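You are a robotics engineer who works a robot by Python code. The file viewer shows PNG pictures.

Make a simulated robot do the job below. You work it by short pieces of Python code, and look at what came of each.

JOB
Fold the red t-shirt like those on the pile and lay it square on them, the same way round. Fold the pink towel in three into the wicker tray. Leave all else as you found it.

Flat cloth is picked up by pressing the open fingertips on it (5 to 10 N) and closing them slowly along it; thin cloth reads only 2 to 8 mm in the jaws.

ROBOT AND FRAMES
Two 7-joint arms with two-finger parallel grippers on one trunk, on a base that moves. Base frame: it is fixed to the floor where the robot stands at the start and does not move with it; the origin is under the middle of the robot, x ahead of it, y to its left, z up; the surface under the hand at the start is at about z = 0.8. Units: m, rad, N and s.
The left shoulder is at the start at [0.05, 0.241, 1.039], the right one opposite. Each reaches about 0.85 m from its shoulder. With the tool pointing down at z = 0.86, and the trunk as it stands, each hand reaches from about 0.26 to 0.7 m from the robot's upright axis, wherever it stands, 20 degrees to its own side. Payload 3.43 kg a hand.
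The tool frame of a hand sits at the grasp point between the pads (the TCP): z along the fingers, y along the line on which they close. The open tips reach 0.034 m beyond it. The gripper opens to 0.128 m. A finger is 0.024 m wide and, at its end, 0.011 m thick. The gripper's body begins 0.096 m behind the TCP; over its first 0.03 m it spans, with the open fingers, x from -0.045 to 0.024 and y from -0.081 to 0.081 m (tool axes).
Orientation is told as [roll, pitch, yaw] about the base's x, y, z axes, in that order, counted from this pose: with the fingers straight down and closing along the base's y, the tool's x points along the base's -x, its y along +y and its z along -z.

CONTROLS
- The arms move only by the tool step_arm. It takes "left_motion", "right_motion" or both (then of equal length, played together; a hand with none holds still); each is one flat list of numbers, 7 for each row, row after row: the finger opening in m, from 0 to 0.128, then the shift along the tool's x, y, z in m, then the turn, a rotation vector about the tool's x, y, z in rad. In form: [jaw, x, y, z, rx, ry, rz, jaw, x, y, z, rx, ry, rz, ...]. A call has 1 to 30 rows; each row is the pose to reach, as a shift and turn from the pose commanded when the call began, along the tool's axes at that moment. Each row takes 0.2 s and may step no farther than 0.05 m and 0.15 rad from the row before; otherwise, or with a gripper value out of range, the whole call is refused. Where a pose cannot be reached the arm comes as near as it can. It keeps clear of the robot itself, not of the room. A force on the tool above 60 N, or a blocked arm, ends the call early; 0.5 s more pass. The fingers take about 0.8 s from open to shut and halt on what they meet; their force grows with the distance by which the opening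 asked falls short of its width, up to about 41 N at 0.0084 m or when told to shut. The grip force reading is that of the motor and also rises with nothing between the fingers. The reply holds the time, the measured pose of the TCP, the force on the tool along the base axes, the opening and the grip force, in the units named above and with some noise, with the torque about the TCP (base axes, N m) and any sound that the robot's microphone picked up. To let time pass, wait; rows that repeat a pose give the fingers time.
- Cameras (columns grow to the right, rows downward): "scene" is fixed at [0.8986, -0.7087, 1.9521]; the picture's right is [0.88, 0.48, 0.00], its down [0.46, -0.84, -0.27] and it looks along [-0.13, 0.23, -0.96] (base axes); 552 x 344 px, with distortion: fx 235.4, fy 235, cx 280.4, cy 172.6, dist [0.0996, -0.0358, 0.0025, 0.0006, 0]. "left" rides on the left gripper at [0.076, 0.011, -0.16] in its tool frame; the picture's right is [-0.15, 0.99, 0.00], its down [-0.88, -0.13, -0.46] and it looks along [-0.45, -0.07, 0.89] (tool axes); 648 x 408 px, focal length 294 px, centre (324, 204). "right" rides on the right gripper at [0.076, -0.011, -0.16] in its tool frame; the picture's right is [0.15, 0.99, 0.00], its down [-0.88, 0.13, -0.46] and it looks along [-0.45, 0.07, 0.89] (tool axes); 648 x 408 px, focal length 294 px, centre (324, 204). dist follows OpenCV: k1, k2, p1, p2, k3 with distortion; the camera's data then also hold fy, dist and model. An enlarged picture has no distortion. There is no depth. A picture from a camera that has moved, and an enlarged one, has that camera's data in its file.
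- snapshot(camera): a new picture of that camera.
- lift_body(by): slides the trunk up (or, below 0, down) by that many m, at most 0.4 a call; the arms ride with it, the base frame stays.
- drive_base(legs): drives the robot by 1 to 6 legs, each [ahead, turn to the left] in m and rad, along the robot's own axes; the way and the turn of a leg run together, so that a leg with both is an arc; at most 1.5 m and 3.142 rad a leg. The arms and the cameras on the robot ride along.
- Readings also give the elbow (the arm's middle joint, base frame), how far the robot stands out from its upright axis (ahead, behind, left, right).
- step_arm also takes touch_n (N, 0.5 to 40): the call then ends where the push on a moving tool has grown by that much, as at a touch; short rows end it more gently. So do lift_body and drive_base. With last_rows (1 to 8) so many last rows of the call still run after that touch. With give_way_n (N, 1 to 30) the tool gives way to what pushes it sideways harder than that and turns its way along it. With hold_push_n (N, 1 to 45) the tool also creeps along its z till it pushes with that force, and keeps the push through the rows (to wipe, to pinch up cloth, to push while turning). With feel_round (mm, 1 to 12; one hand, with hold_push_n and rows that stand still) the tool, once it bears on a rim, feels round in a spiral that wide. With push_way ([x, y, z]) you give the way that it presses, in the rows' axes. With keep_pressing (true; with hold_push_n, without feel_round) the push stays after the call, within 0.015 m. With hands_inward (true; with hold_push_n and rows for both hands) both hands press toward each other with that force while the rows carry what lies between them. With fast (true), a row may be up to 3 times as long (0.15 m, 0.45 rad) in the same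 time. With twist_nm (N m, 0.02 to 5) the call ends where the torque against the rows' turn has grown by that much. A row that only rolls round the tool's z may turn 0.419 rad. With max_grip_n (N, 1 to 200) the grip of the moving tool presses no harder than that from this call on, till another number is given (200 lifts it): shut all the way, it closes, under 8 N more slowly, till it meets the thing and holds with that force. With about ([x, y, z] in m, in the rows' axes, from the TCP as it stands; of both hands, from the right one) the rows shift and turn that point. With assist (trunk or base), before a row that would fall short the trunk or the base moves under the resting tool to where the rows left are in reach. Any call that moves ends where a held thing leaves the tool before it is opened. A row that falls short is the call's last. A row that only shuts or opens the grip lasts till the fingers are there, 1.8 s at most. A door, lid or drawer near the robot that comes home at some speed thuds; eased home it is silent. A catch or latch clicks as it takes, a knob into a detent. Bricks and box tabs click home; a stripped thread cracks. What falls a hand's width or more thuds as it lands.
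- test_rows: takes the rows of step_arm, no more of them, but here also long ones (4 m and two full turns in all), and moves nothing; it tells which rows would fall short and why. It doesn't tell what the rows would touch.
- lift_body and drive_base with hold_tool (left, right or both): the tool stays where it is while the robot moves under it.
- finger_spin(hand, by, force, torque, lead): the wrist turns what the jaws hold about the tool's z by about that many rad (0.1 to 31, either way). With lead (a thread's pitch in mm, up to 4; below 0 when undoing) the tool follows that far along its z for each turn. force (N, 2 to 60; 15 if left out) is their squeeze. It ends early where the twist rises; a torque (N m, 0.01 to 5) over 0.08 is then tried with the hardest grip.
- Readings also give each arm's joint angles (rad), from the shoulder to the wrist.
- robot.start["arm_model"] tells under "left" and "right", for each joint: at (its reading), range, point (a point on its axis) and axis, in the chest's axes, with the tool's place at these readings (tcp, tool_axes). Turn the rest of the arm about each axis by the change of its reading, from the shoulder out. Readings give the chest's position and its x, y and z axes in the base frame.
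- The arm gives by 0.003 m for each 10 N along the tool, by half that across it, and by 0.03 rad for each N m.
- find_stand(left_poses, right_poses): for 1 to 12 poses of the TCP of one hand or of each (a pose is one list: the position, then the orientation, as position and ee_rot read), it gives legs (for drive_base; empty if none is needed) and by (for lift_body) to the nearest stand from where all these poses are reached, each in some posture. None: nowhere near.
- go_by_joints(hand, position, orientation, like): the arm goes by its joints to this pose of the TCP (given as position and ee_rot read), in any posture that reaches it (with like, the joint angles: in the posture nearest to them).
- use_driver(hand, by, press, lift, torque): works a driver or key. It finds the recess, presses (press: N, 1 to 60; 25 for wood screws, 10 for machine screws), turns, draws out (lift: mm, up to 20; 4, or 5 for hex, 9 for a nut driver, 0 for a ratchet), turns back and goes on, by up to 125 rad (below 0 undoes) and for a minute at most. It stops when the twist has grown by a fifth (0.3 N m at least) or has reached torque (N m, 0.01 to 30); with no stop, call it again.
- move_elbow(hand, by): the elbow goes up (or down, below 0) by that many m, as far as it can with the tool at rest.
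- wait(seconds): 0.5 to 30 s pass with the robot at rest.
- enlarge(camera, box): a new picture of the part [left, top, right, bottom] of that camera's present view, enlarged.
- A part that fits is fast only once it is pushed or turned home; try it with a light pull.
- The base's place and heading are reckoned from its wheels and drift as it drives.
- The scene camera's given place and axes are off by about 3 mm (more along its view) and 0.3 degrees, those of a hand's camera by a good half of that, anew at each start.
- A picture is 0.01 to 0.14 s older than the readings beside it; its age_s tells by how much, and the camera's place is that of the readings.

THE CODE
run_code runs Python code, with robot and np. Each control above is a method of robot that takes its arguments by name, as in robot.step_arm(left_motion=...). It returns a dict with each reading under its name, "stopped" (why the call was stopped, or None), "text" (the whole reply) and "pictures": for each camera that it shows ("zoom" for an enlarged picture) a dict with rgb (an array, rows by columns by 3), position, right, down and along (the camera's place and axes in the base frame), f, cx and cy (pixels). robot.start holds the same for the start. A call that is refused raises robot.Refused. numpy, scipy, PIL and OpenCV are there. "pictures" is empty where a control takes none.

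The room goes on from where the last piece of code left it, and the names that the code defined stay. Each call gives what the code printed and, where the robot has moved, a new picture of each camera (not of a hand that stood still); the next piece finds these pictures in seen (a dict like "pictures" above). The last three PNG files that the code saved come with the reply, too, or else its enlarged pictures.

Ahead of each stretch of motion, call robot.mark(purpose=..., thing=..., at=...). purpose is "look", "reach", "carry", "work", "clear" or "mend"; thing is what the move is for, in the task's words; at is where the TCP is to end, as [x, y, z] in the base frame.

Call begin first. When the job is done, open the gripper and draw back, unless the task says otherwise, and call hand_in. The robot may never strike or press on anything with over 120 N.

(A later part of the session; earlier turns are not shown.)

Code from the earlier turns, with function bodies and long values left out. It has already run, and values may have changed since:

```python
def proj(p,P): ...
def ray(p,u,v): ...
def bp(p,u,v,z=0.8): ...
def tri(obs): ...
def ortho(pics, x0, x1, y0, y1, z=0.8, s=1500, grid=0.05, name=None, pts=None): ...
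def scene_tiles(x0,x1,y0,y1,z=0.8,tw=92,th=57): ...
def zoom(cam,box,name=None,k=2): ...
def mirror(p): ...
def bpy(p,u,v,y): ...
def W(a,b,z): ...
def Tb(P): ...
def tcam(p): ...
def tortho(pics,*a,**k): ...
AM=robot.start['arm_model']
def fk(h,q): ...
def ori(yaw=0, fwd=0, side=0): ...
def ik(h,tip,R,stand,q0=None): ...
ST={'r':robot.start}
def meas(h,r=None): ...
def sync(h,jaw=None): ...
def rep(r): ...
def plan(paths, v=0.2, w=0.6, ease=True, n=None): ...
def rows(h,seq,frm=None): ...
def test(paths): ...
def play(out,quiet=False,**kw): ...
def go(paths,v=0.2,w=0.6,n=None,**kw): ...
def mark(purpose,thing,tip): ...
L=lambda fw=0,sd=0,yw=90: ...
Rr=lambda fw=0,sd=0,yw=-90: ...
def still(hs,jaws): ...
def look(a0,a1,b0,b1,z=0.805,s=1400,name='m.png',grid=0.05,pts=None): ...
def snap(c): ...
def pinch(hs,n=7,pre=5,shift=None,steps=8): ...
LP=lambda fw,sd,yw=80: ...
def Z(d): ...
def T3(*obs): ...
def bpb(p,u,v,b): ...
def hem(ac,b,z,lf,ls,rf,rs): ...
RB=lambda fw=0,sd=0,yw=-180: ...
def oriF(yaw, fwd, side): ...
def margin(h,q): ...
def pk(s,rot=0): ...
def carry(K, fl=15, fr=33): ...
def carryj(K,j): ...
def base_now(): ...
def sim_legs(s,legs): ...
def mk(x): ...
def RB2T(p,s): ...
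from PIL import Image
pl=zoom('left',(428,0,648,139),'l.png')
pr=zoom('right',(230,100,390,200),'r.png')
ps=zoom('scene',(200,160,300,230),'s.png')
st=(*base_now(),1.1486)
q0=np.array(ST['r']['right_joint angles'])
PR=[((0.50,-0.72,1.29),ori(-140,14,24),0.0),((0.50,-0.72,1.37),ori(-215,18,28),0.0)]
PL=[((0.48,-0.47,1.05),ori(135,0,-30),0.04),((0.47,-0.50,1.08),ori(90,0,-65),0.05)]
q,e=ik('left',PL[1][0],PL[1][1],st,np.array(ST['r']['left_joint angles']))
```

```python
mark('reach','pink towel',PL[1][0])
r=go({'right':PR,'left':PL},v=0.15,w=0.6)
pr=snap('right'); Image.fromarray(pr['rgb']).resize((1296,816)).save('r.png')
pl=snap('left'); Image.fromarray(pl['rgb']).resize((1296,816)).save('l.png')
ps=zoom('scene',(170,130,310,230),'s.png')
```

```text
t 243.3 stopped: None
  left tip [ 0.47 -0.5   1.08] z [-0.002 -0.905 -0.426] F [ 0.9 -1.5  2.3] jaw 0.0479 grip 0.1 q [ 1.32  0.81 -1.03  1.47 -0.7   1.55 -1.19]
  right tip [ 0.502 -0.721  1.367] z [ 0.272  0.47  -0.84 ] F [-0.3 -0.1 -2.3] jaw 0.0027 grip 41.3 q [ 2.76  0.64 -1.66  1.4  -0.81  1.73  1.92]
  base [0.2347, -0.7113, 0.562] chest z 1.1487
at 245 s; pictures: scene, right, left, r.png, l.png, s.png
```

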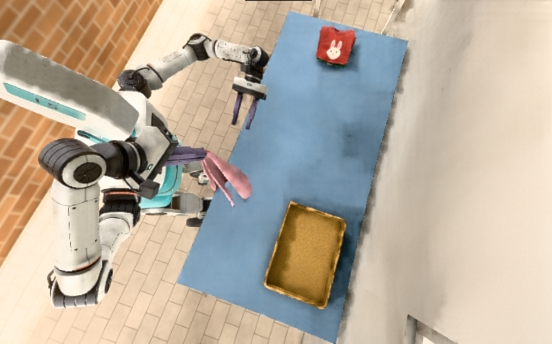

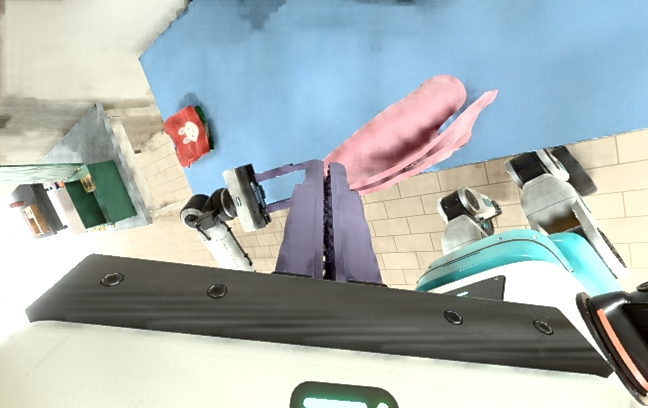

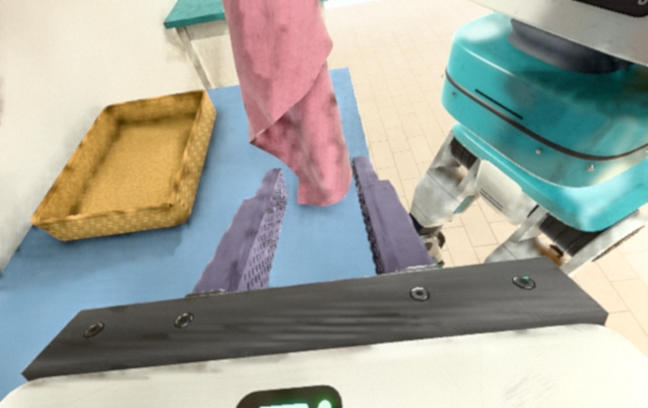

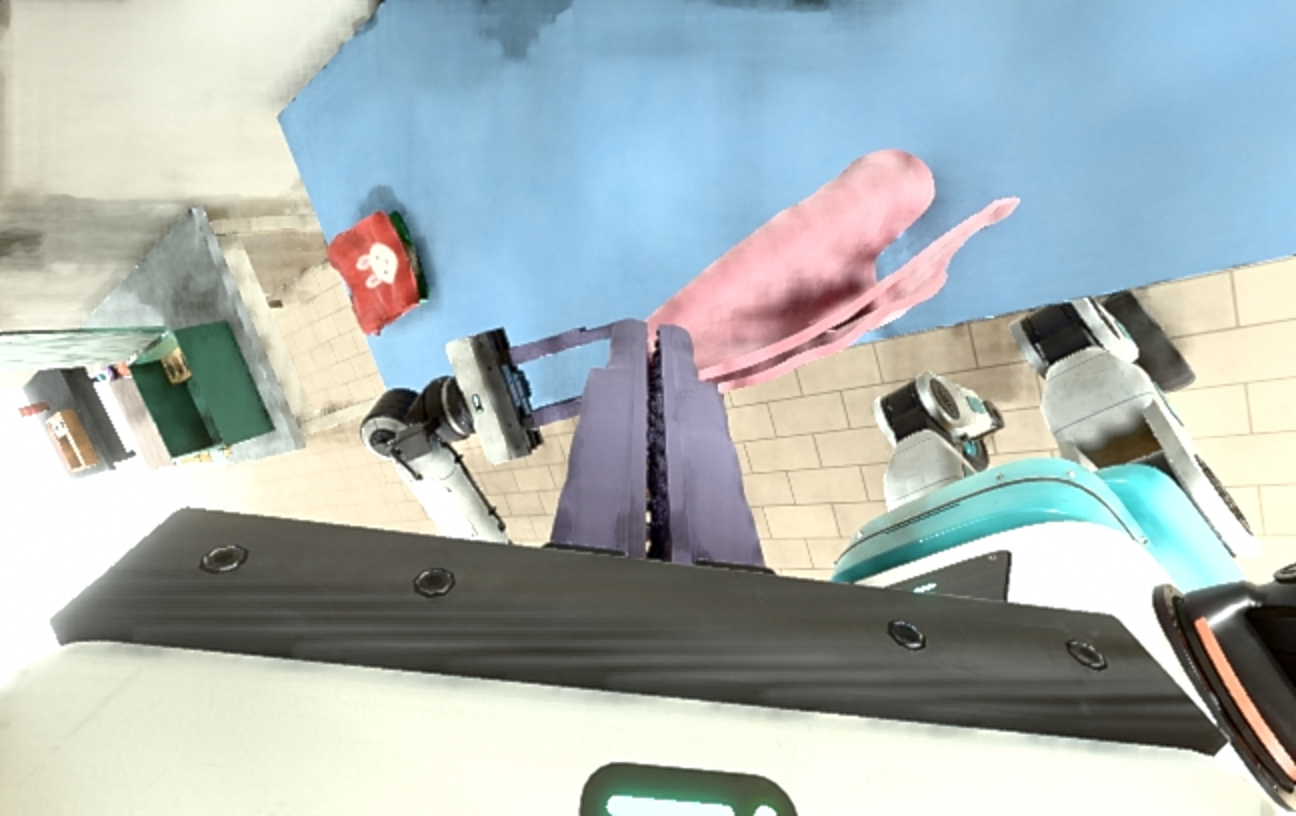

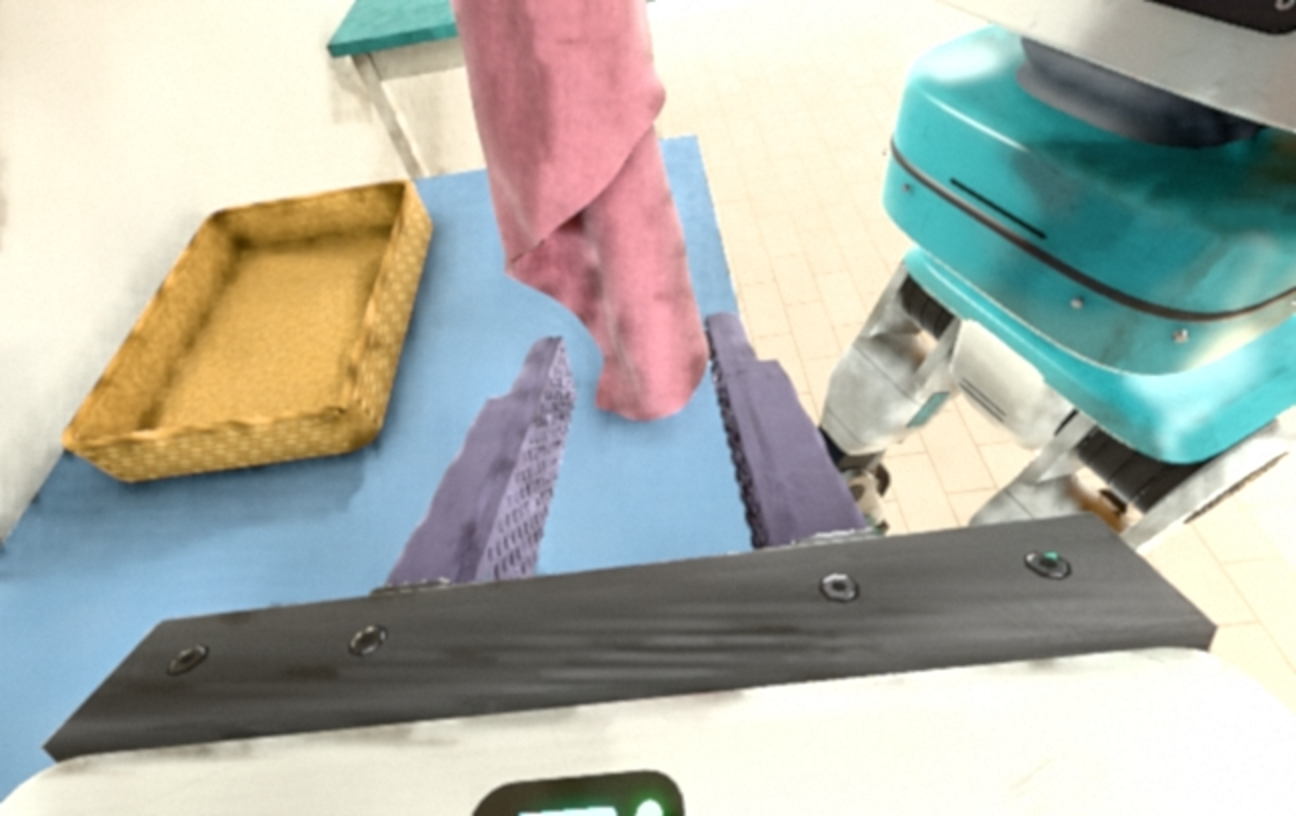

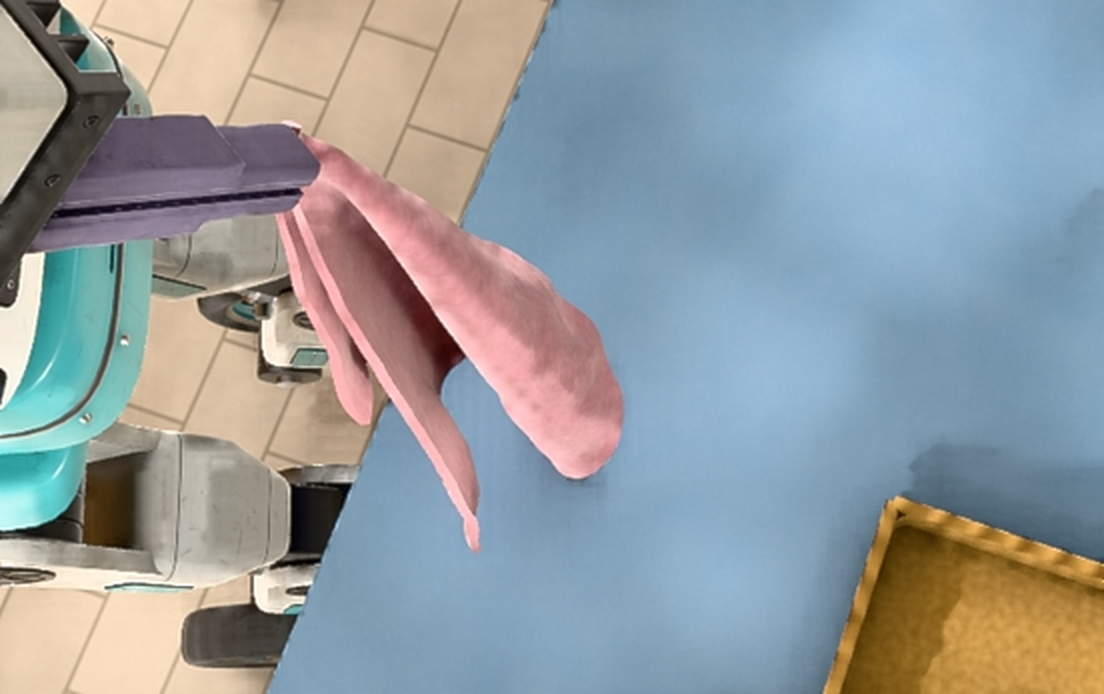

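```python
pr=zoom('right',(350,70,520,210),'r.png')
pl=zoom('left',(200,0,420,220),'l.png')
ps=zoom('scene',(190,140,270,215),'s.png')
for p in (pr,pl,ps): print(p['rgb'].shape)
```

```text
(408, 648, 3)
(408, 648, 3)
(347, 552, 3)
at 249 s; pictures: r.png, l.png, s.png
```

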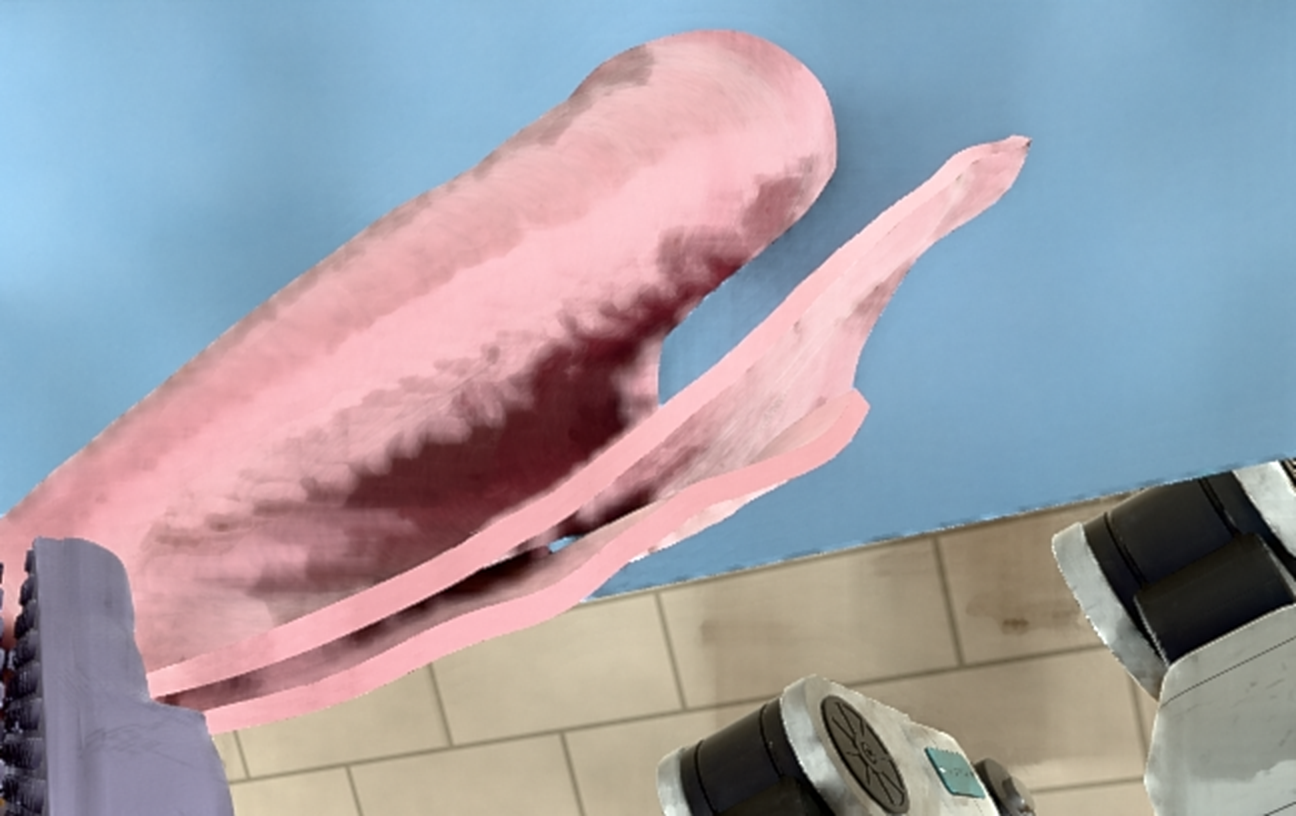

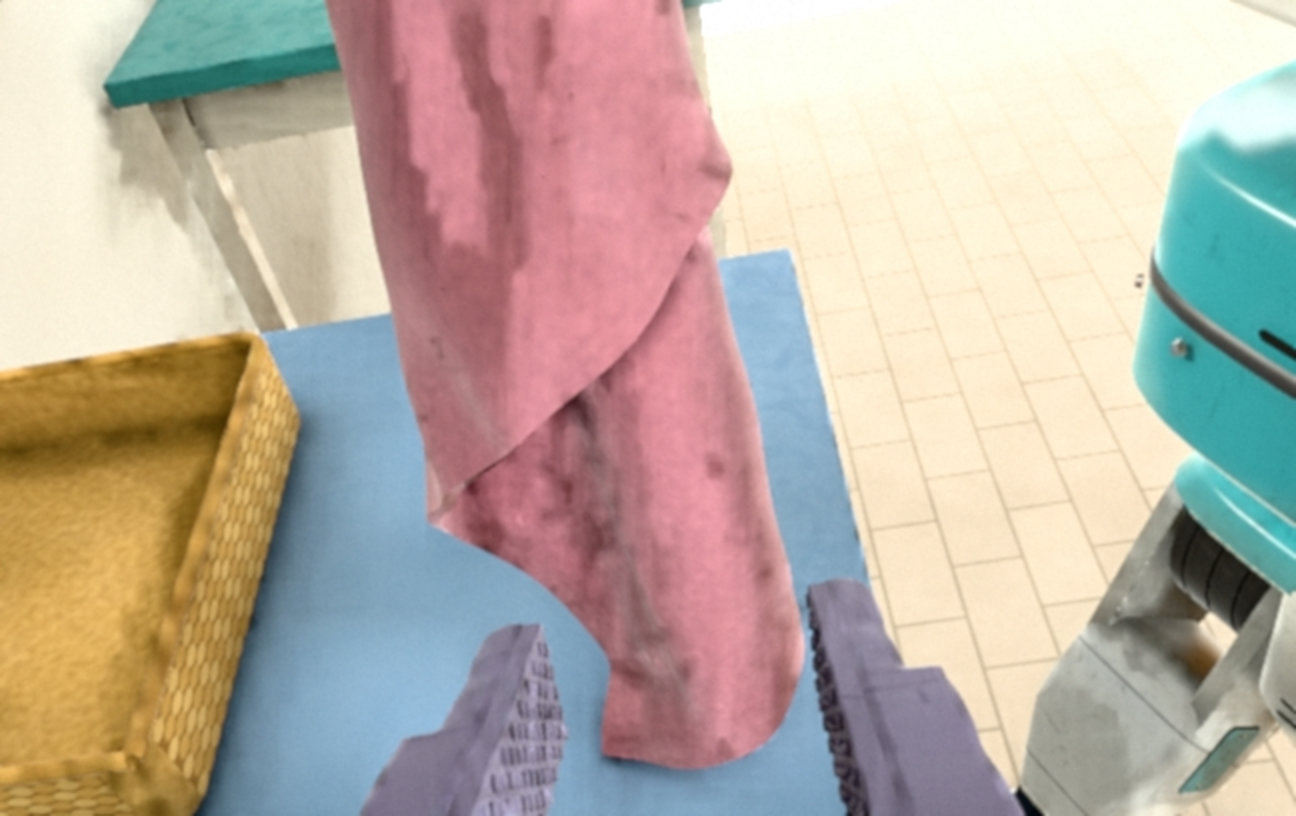

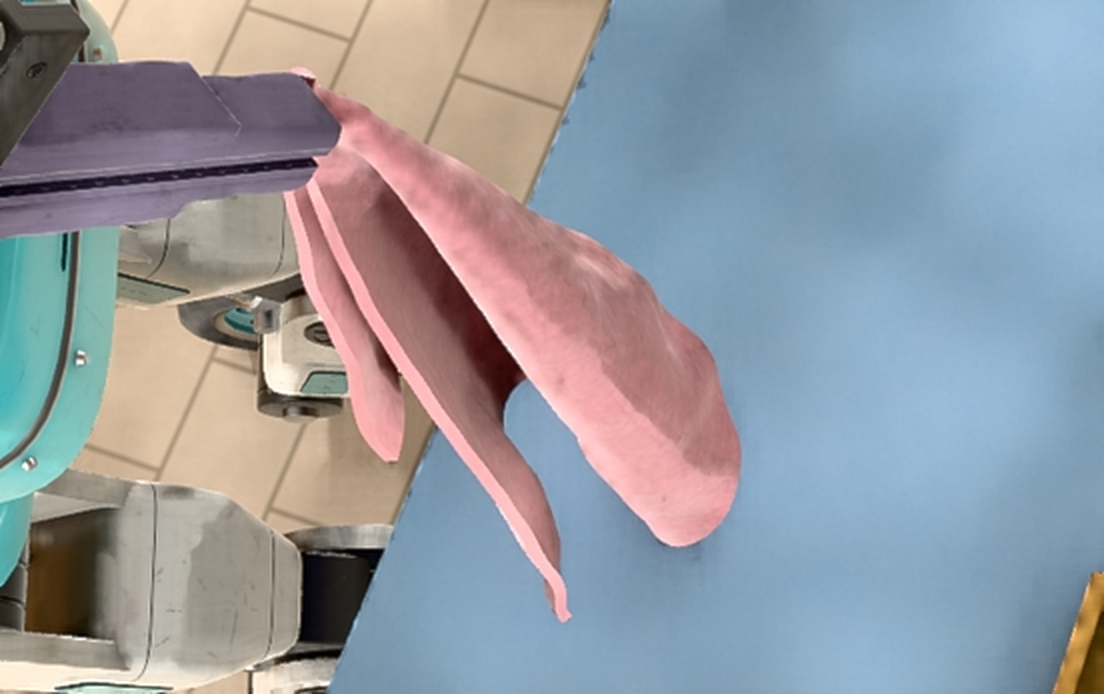

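```python
print('C',T3((pr,865,400),(ps,392,460)))
print('C3',T3((pr,865,400),(ps,392,460),(pl,728,178)))
print('C l-s',T3((ps,392,460),(pl,728,178)))
print('D',T3((pr,1028,142),(ps,566,620)))
print('bottom',Tb(bp(pl,604/2,755/2,0.805)))
C=T3((pr,865,400),(ps,392,460))[0]
print(proj(pl,np.array([W(*C)]))*2)
print(np.linalg.norm(C-meas('right')[0]))
```

```text
C (array([ 0.476, -0.777,  1.117]), [array([-4.,  2.]), array([-0.3,  2.1])])
C3 (array([ 0.457, -0.768,  1.044]), [array([ 5.2, 23.7]), array([6.2, 1.5]), array([-10. ,   0.9])])
C l-s (array([ 0.45 , -0.768,  1.043]), [array([-0.9, -0.3]), array([-0.9,  0.6])])
D (array([ 0.518, -0.803,  0.924]), [array([-3.6,  1.2]), array([-0.7,  1.8])])
bottom [ 0.544 -0.699  0.805]
[[617.295 -56.53 ]]
0.2575503204603241
at 249 s; pictures: none, as the robot has not moved
```

```python
from PIL import ImageDraw
pr=zoom('right',(400,90,520,170))
pl=zoom('left',(270,0,390,110))
ps=zoom('scene',(196,160,246,210))
def save2(p,name,pts=None,labels=None):
    I=Image.fromarray(p['rgb']); I=I.resize((I.width*2,I.height*2),Image.LANCZOS); d=ImageDraw.Draw(I)
    if pts is not None:
        uv=proj(p,np.array([W(*x) for x in pts]))*2
        for k,(u,v) in enumerate(uv):
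            d.ellipse([u-3,v-3,u+3,v+3],outline='yellow'); d.text((u+5,v),labels[k] if labels else str(k),fill='black')
    I.save(name)
c0=Tb(ps['position']); X=np.array([0.45,-0.768,1.043])
zs=np.arange(0.98,1.17,0.02); pts=[c0+(X-c0)*(z-c0[2])/(X[2]-c0[2]) for z in zs]
save2(pr,'r.png',pts,['%.2f'%z for z in zs]); save2(pl,'l.png',pts,['%.2f'%z for z in zs]); save2(ps,'s.png',pts[:1])
print(Tb(pr['position']),Tb(pl['position']))
```

```text
[ 0.52  -0.842  1.535] [ 0.46  -0.357  1.231]
at 249 s; pictures: r.png, l.png, s.png
```

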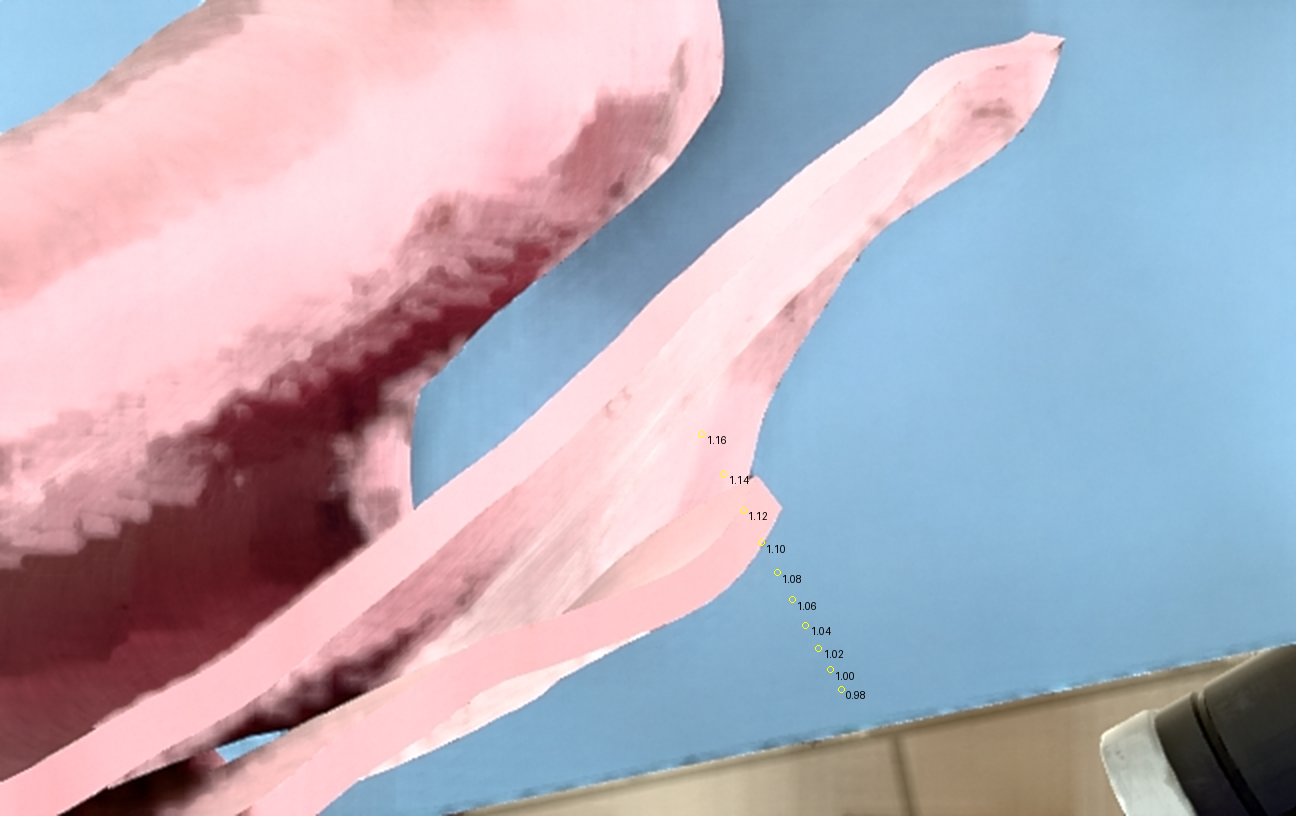

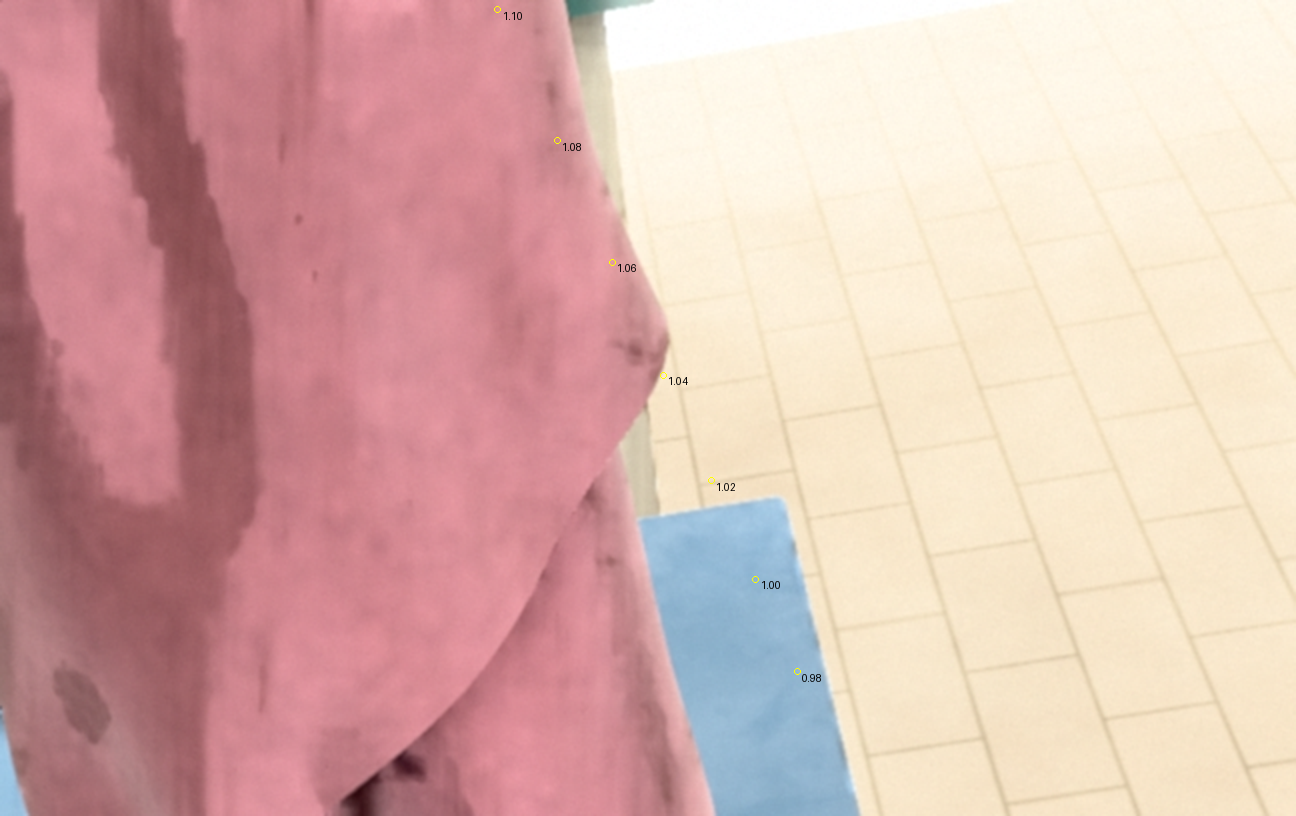

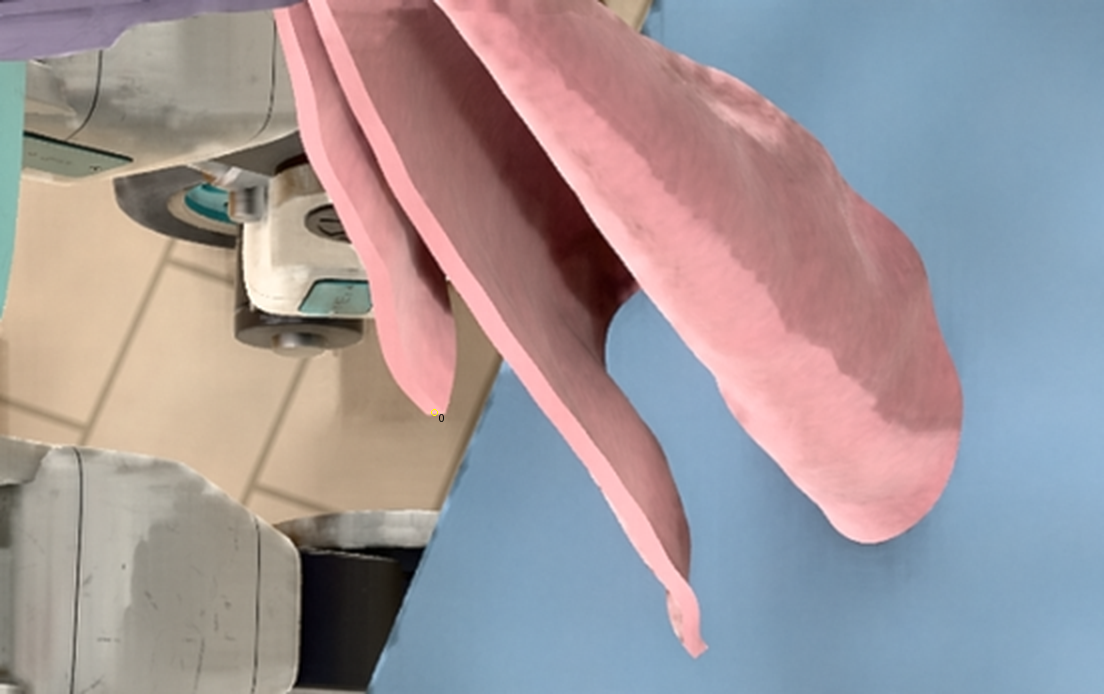

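```python
q0=np.array(ST['r']['right_joint angles'])
for tip in ((0.48,-0.70,1.385),(0.46,-0.68,1.385)):
  for o in ((-265,0,28),(-265,-5,30),(-275,0,32),(-255,-8,28)):
    q,e=ik('right',tip,ori(*o),st,q0); print(tip,o,round(e,4),q.round(2),end=' ')
    test({'right':[(tip,ori(*o),0.0)]})
```

```text
(0.48, -0.7, 1.385) (-265, 0, 28) 0.0 [ 2.76  0.47 -1.83  1.08 -0.5   1.84  2.77] every row is in reach
(0.48, -0.7, 1.385) (-265, -5, 30) 0.0 [ 2.72  0.49 -1.82  1.05 -0.45  1.84  2.8 ] every row is in reach
(0.48, -0.7, 1.385) (-275, 0, 32) 0.0 [ 2.79  0.54 -1.86  1.16 -0.47  1.75  2.94] every row is in reach
(0.48, -0.7, 1.385) (-255, -8, 28) 0.0 [ 2.68  0.45 -1.78  0.97 -0.46  1.92  2.64] every row is in reach
(0.46, -0.68, 1.385) (-265, 0, 28) 0.0 [ 2.78  0.44 -1.82  1.1  -0.48  1.8   2.82] every row is in reach
(0.46, -0.68, 1.385) (-265, -5, 30) 0.0 [ 2.74  0.46 -1.82  1.09 -0.43  1.8   2.85] every row is in reach
(0.46, -0.68, 1.385) (-275, 0, 32) 0.0 [ 2.83  0.49 -1.89  1.18 -0.42  1.7   2.97] every row is in reach
(0.46, -0.68, 1.385) (-255, -8, 28) 0.0 [ 2.69  0.42 -1.77  1.01 -0.43  1.87  2.69] every row is in reach
at 249 s; pictures: scene
```

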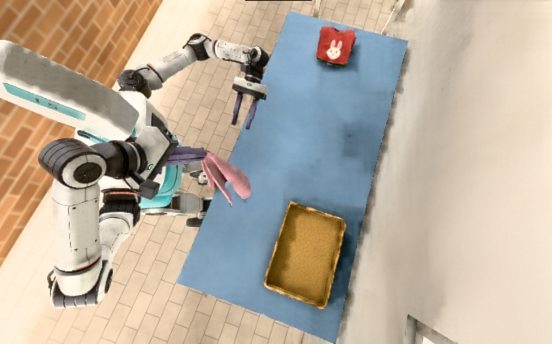

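```python
P={'right':[((0.485,-0.715,1.385),ori(-265,-8,30),0.0)]}
test(P)
mark('carry','pink towel',P['right'][0][0])
r=go(P,v=0.15,w=0.6)
pr=snap('right'); Image.fromarray(pr['rgb']).resize((1296,816)).save('r.png')
pl=snap('left'); Image.fromarray(pl['rgb']).resize((1296,816)).save('l.png')
ps=zoom('scene',(170,120,300,210),'s.png')
```

```text
every row is in reach
t 251.6 stopped: None
  left tip [ 0.47  -0.5    1.081] z [-0.    -0.906 -0.424] F [ 0.7 -2.1  2.3] jaw 0.0479 grip 0.0 q [ 1.32  0.81 -1.03  1.47 -0.7   1.55 -1.19]
  right tip [ 0.487 -0.716  1.382] z [-0.119  0.496 -0.86 ] F [ 0.1  1.3 -1.4] jaw 0.0027 grip 41.5 q [ 2.7   0.52 -1.82  1.04 -0.44  1.88  2.8 ]
  base [0.2347, -0.7113, 0.562] chest z 1.1487
at 253 s; pictures: scene, right, r.png, l.png, s.png
```

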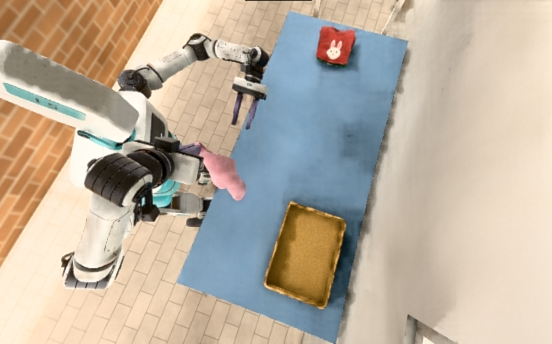

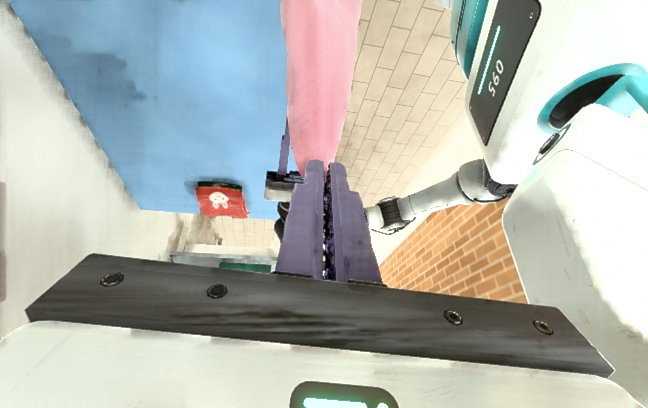

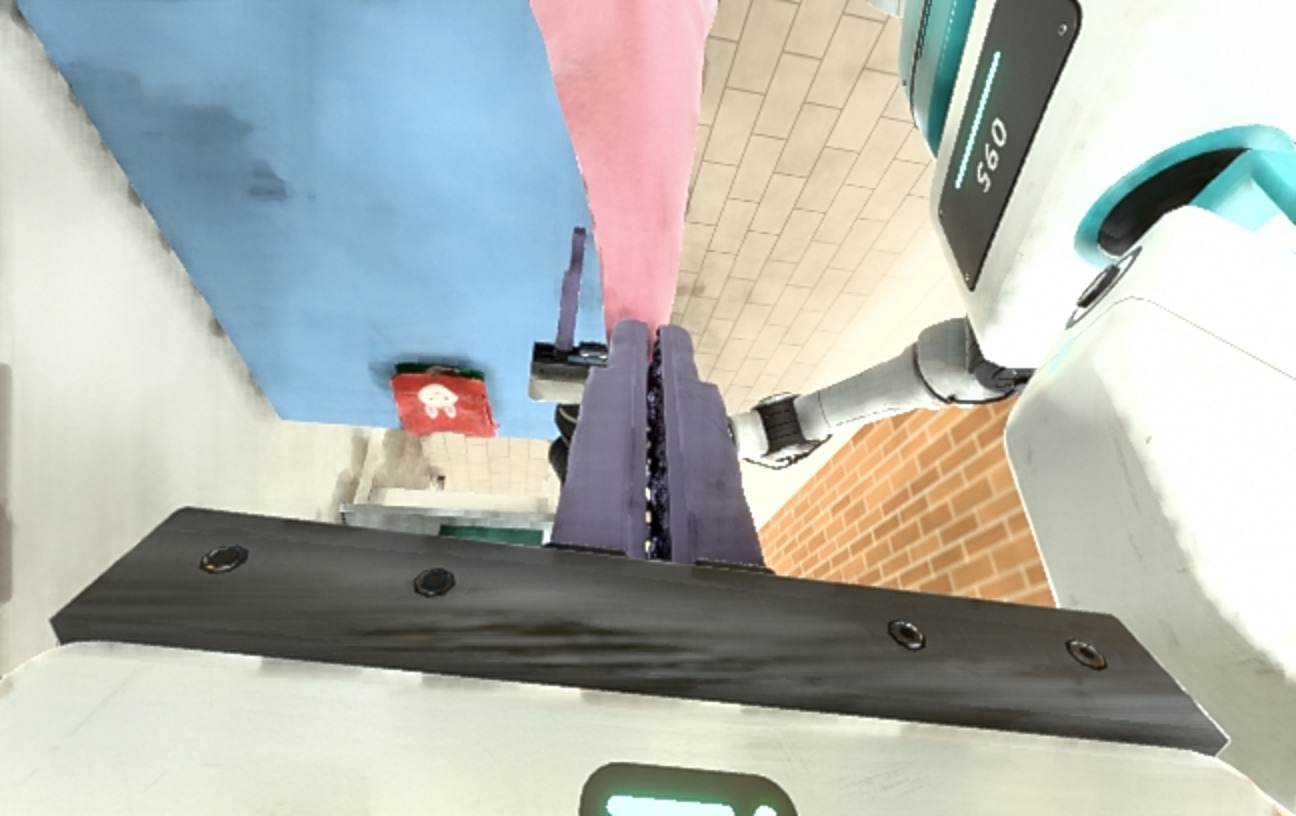

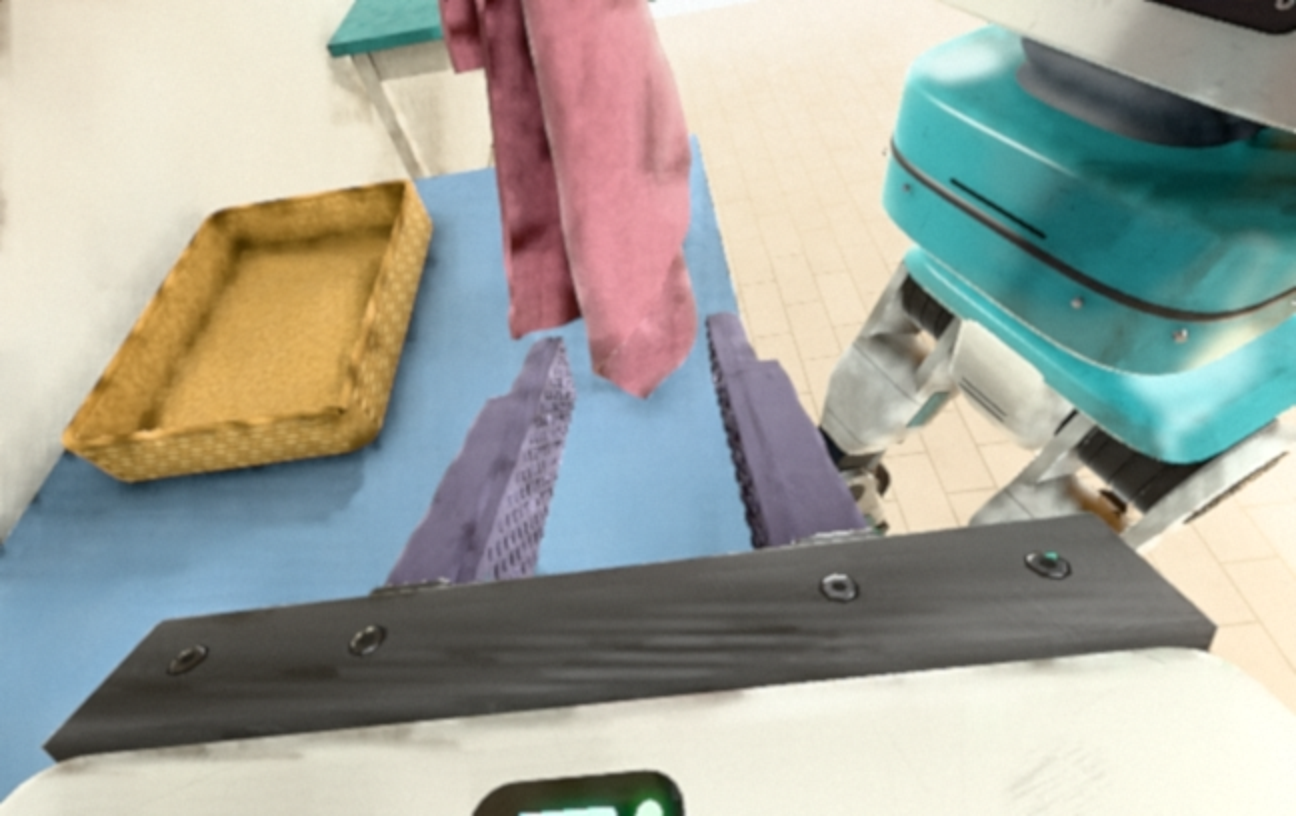

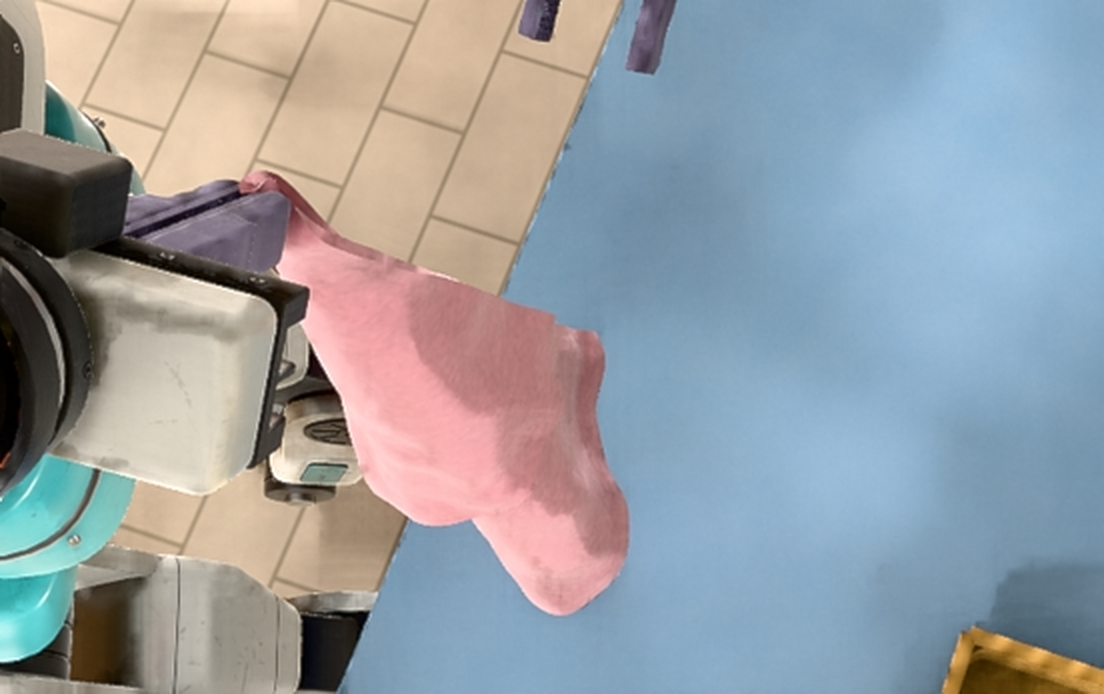

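```python
ps=zoom('scene',(195,135,265,185))
pl=zoom('left',(180,0,320,88))
ps=zoom('scene',(195,135,265,185),'s.png')
pl=zoom('left',(180,0,320,88),'l.png')
pl0=zoom('left',(180,0,420,210),'l2.png')
```

```text
at 259 s; pictures: s.png, l.png, l2.png
```

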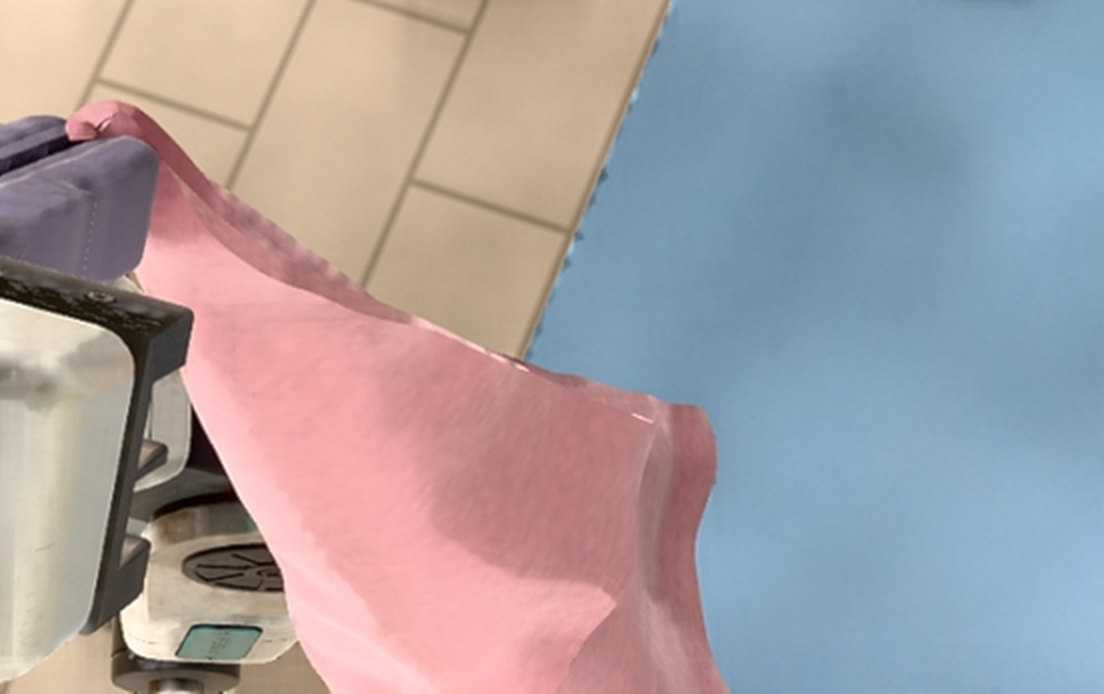

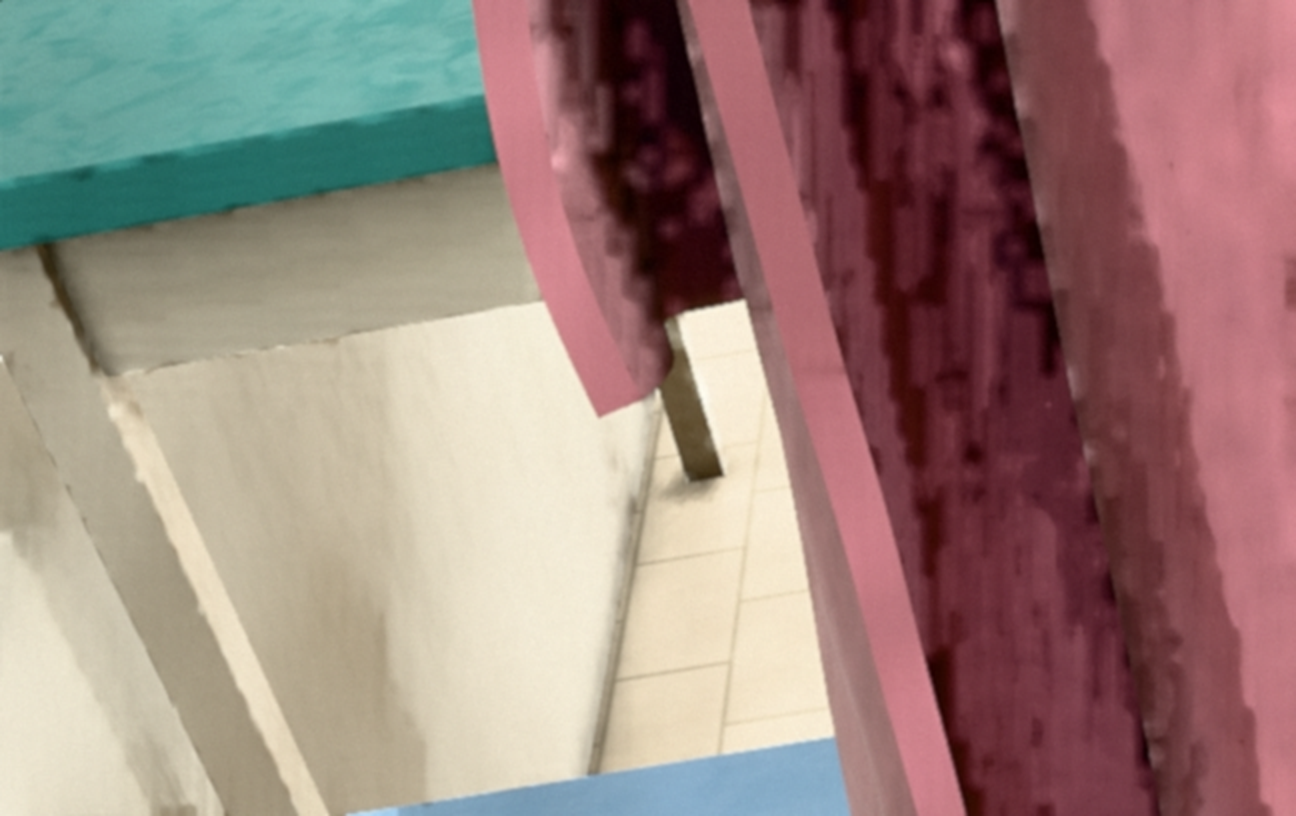

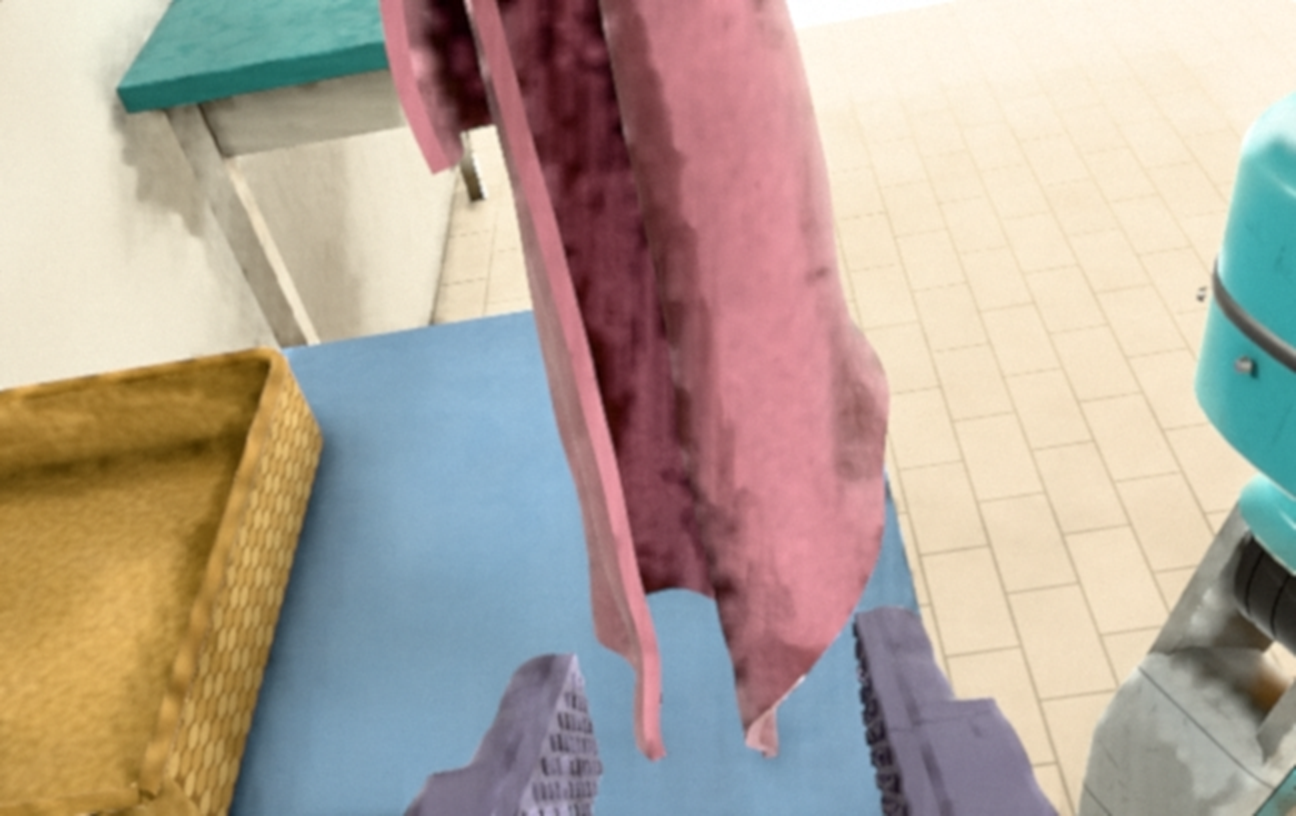

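```python
ps=zoom('scene',(195,135,265,185),'s.png')
pl=zoom('left',(180,0,320,88),'l.png')
pr=zoom('right',(230,0,430,126),'r.png')
```

```text
at 259 s; pictures: s.png, l.png, r.png
```

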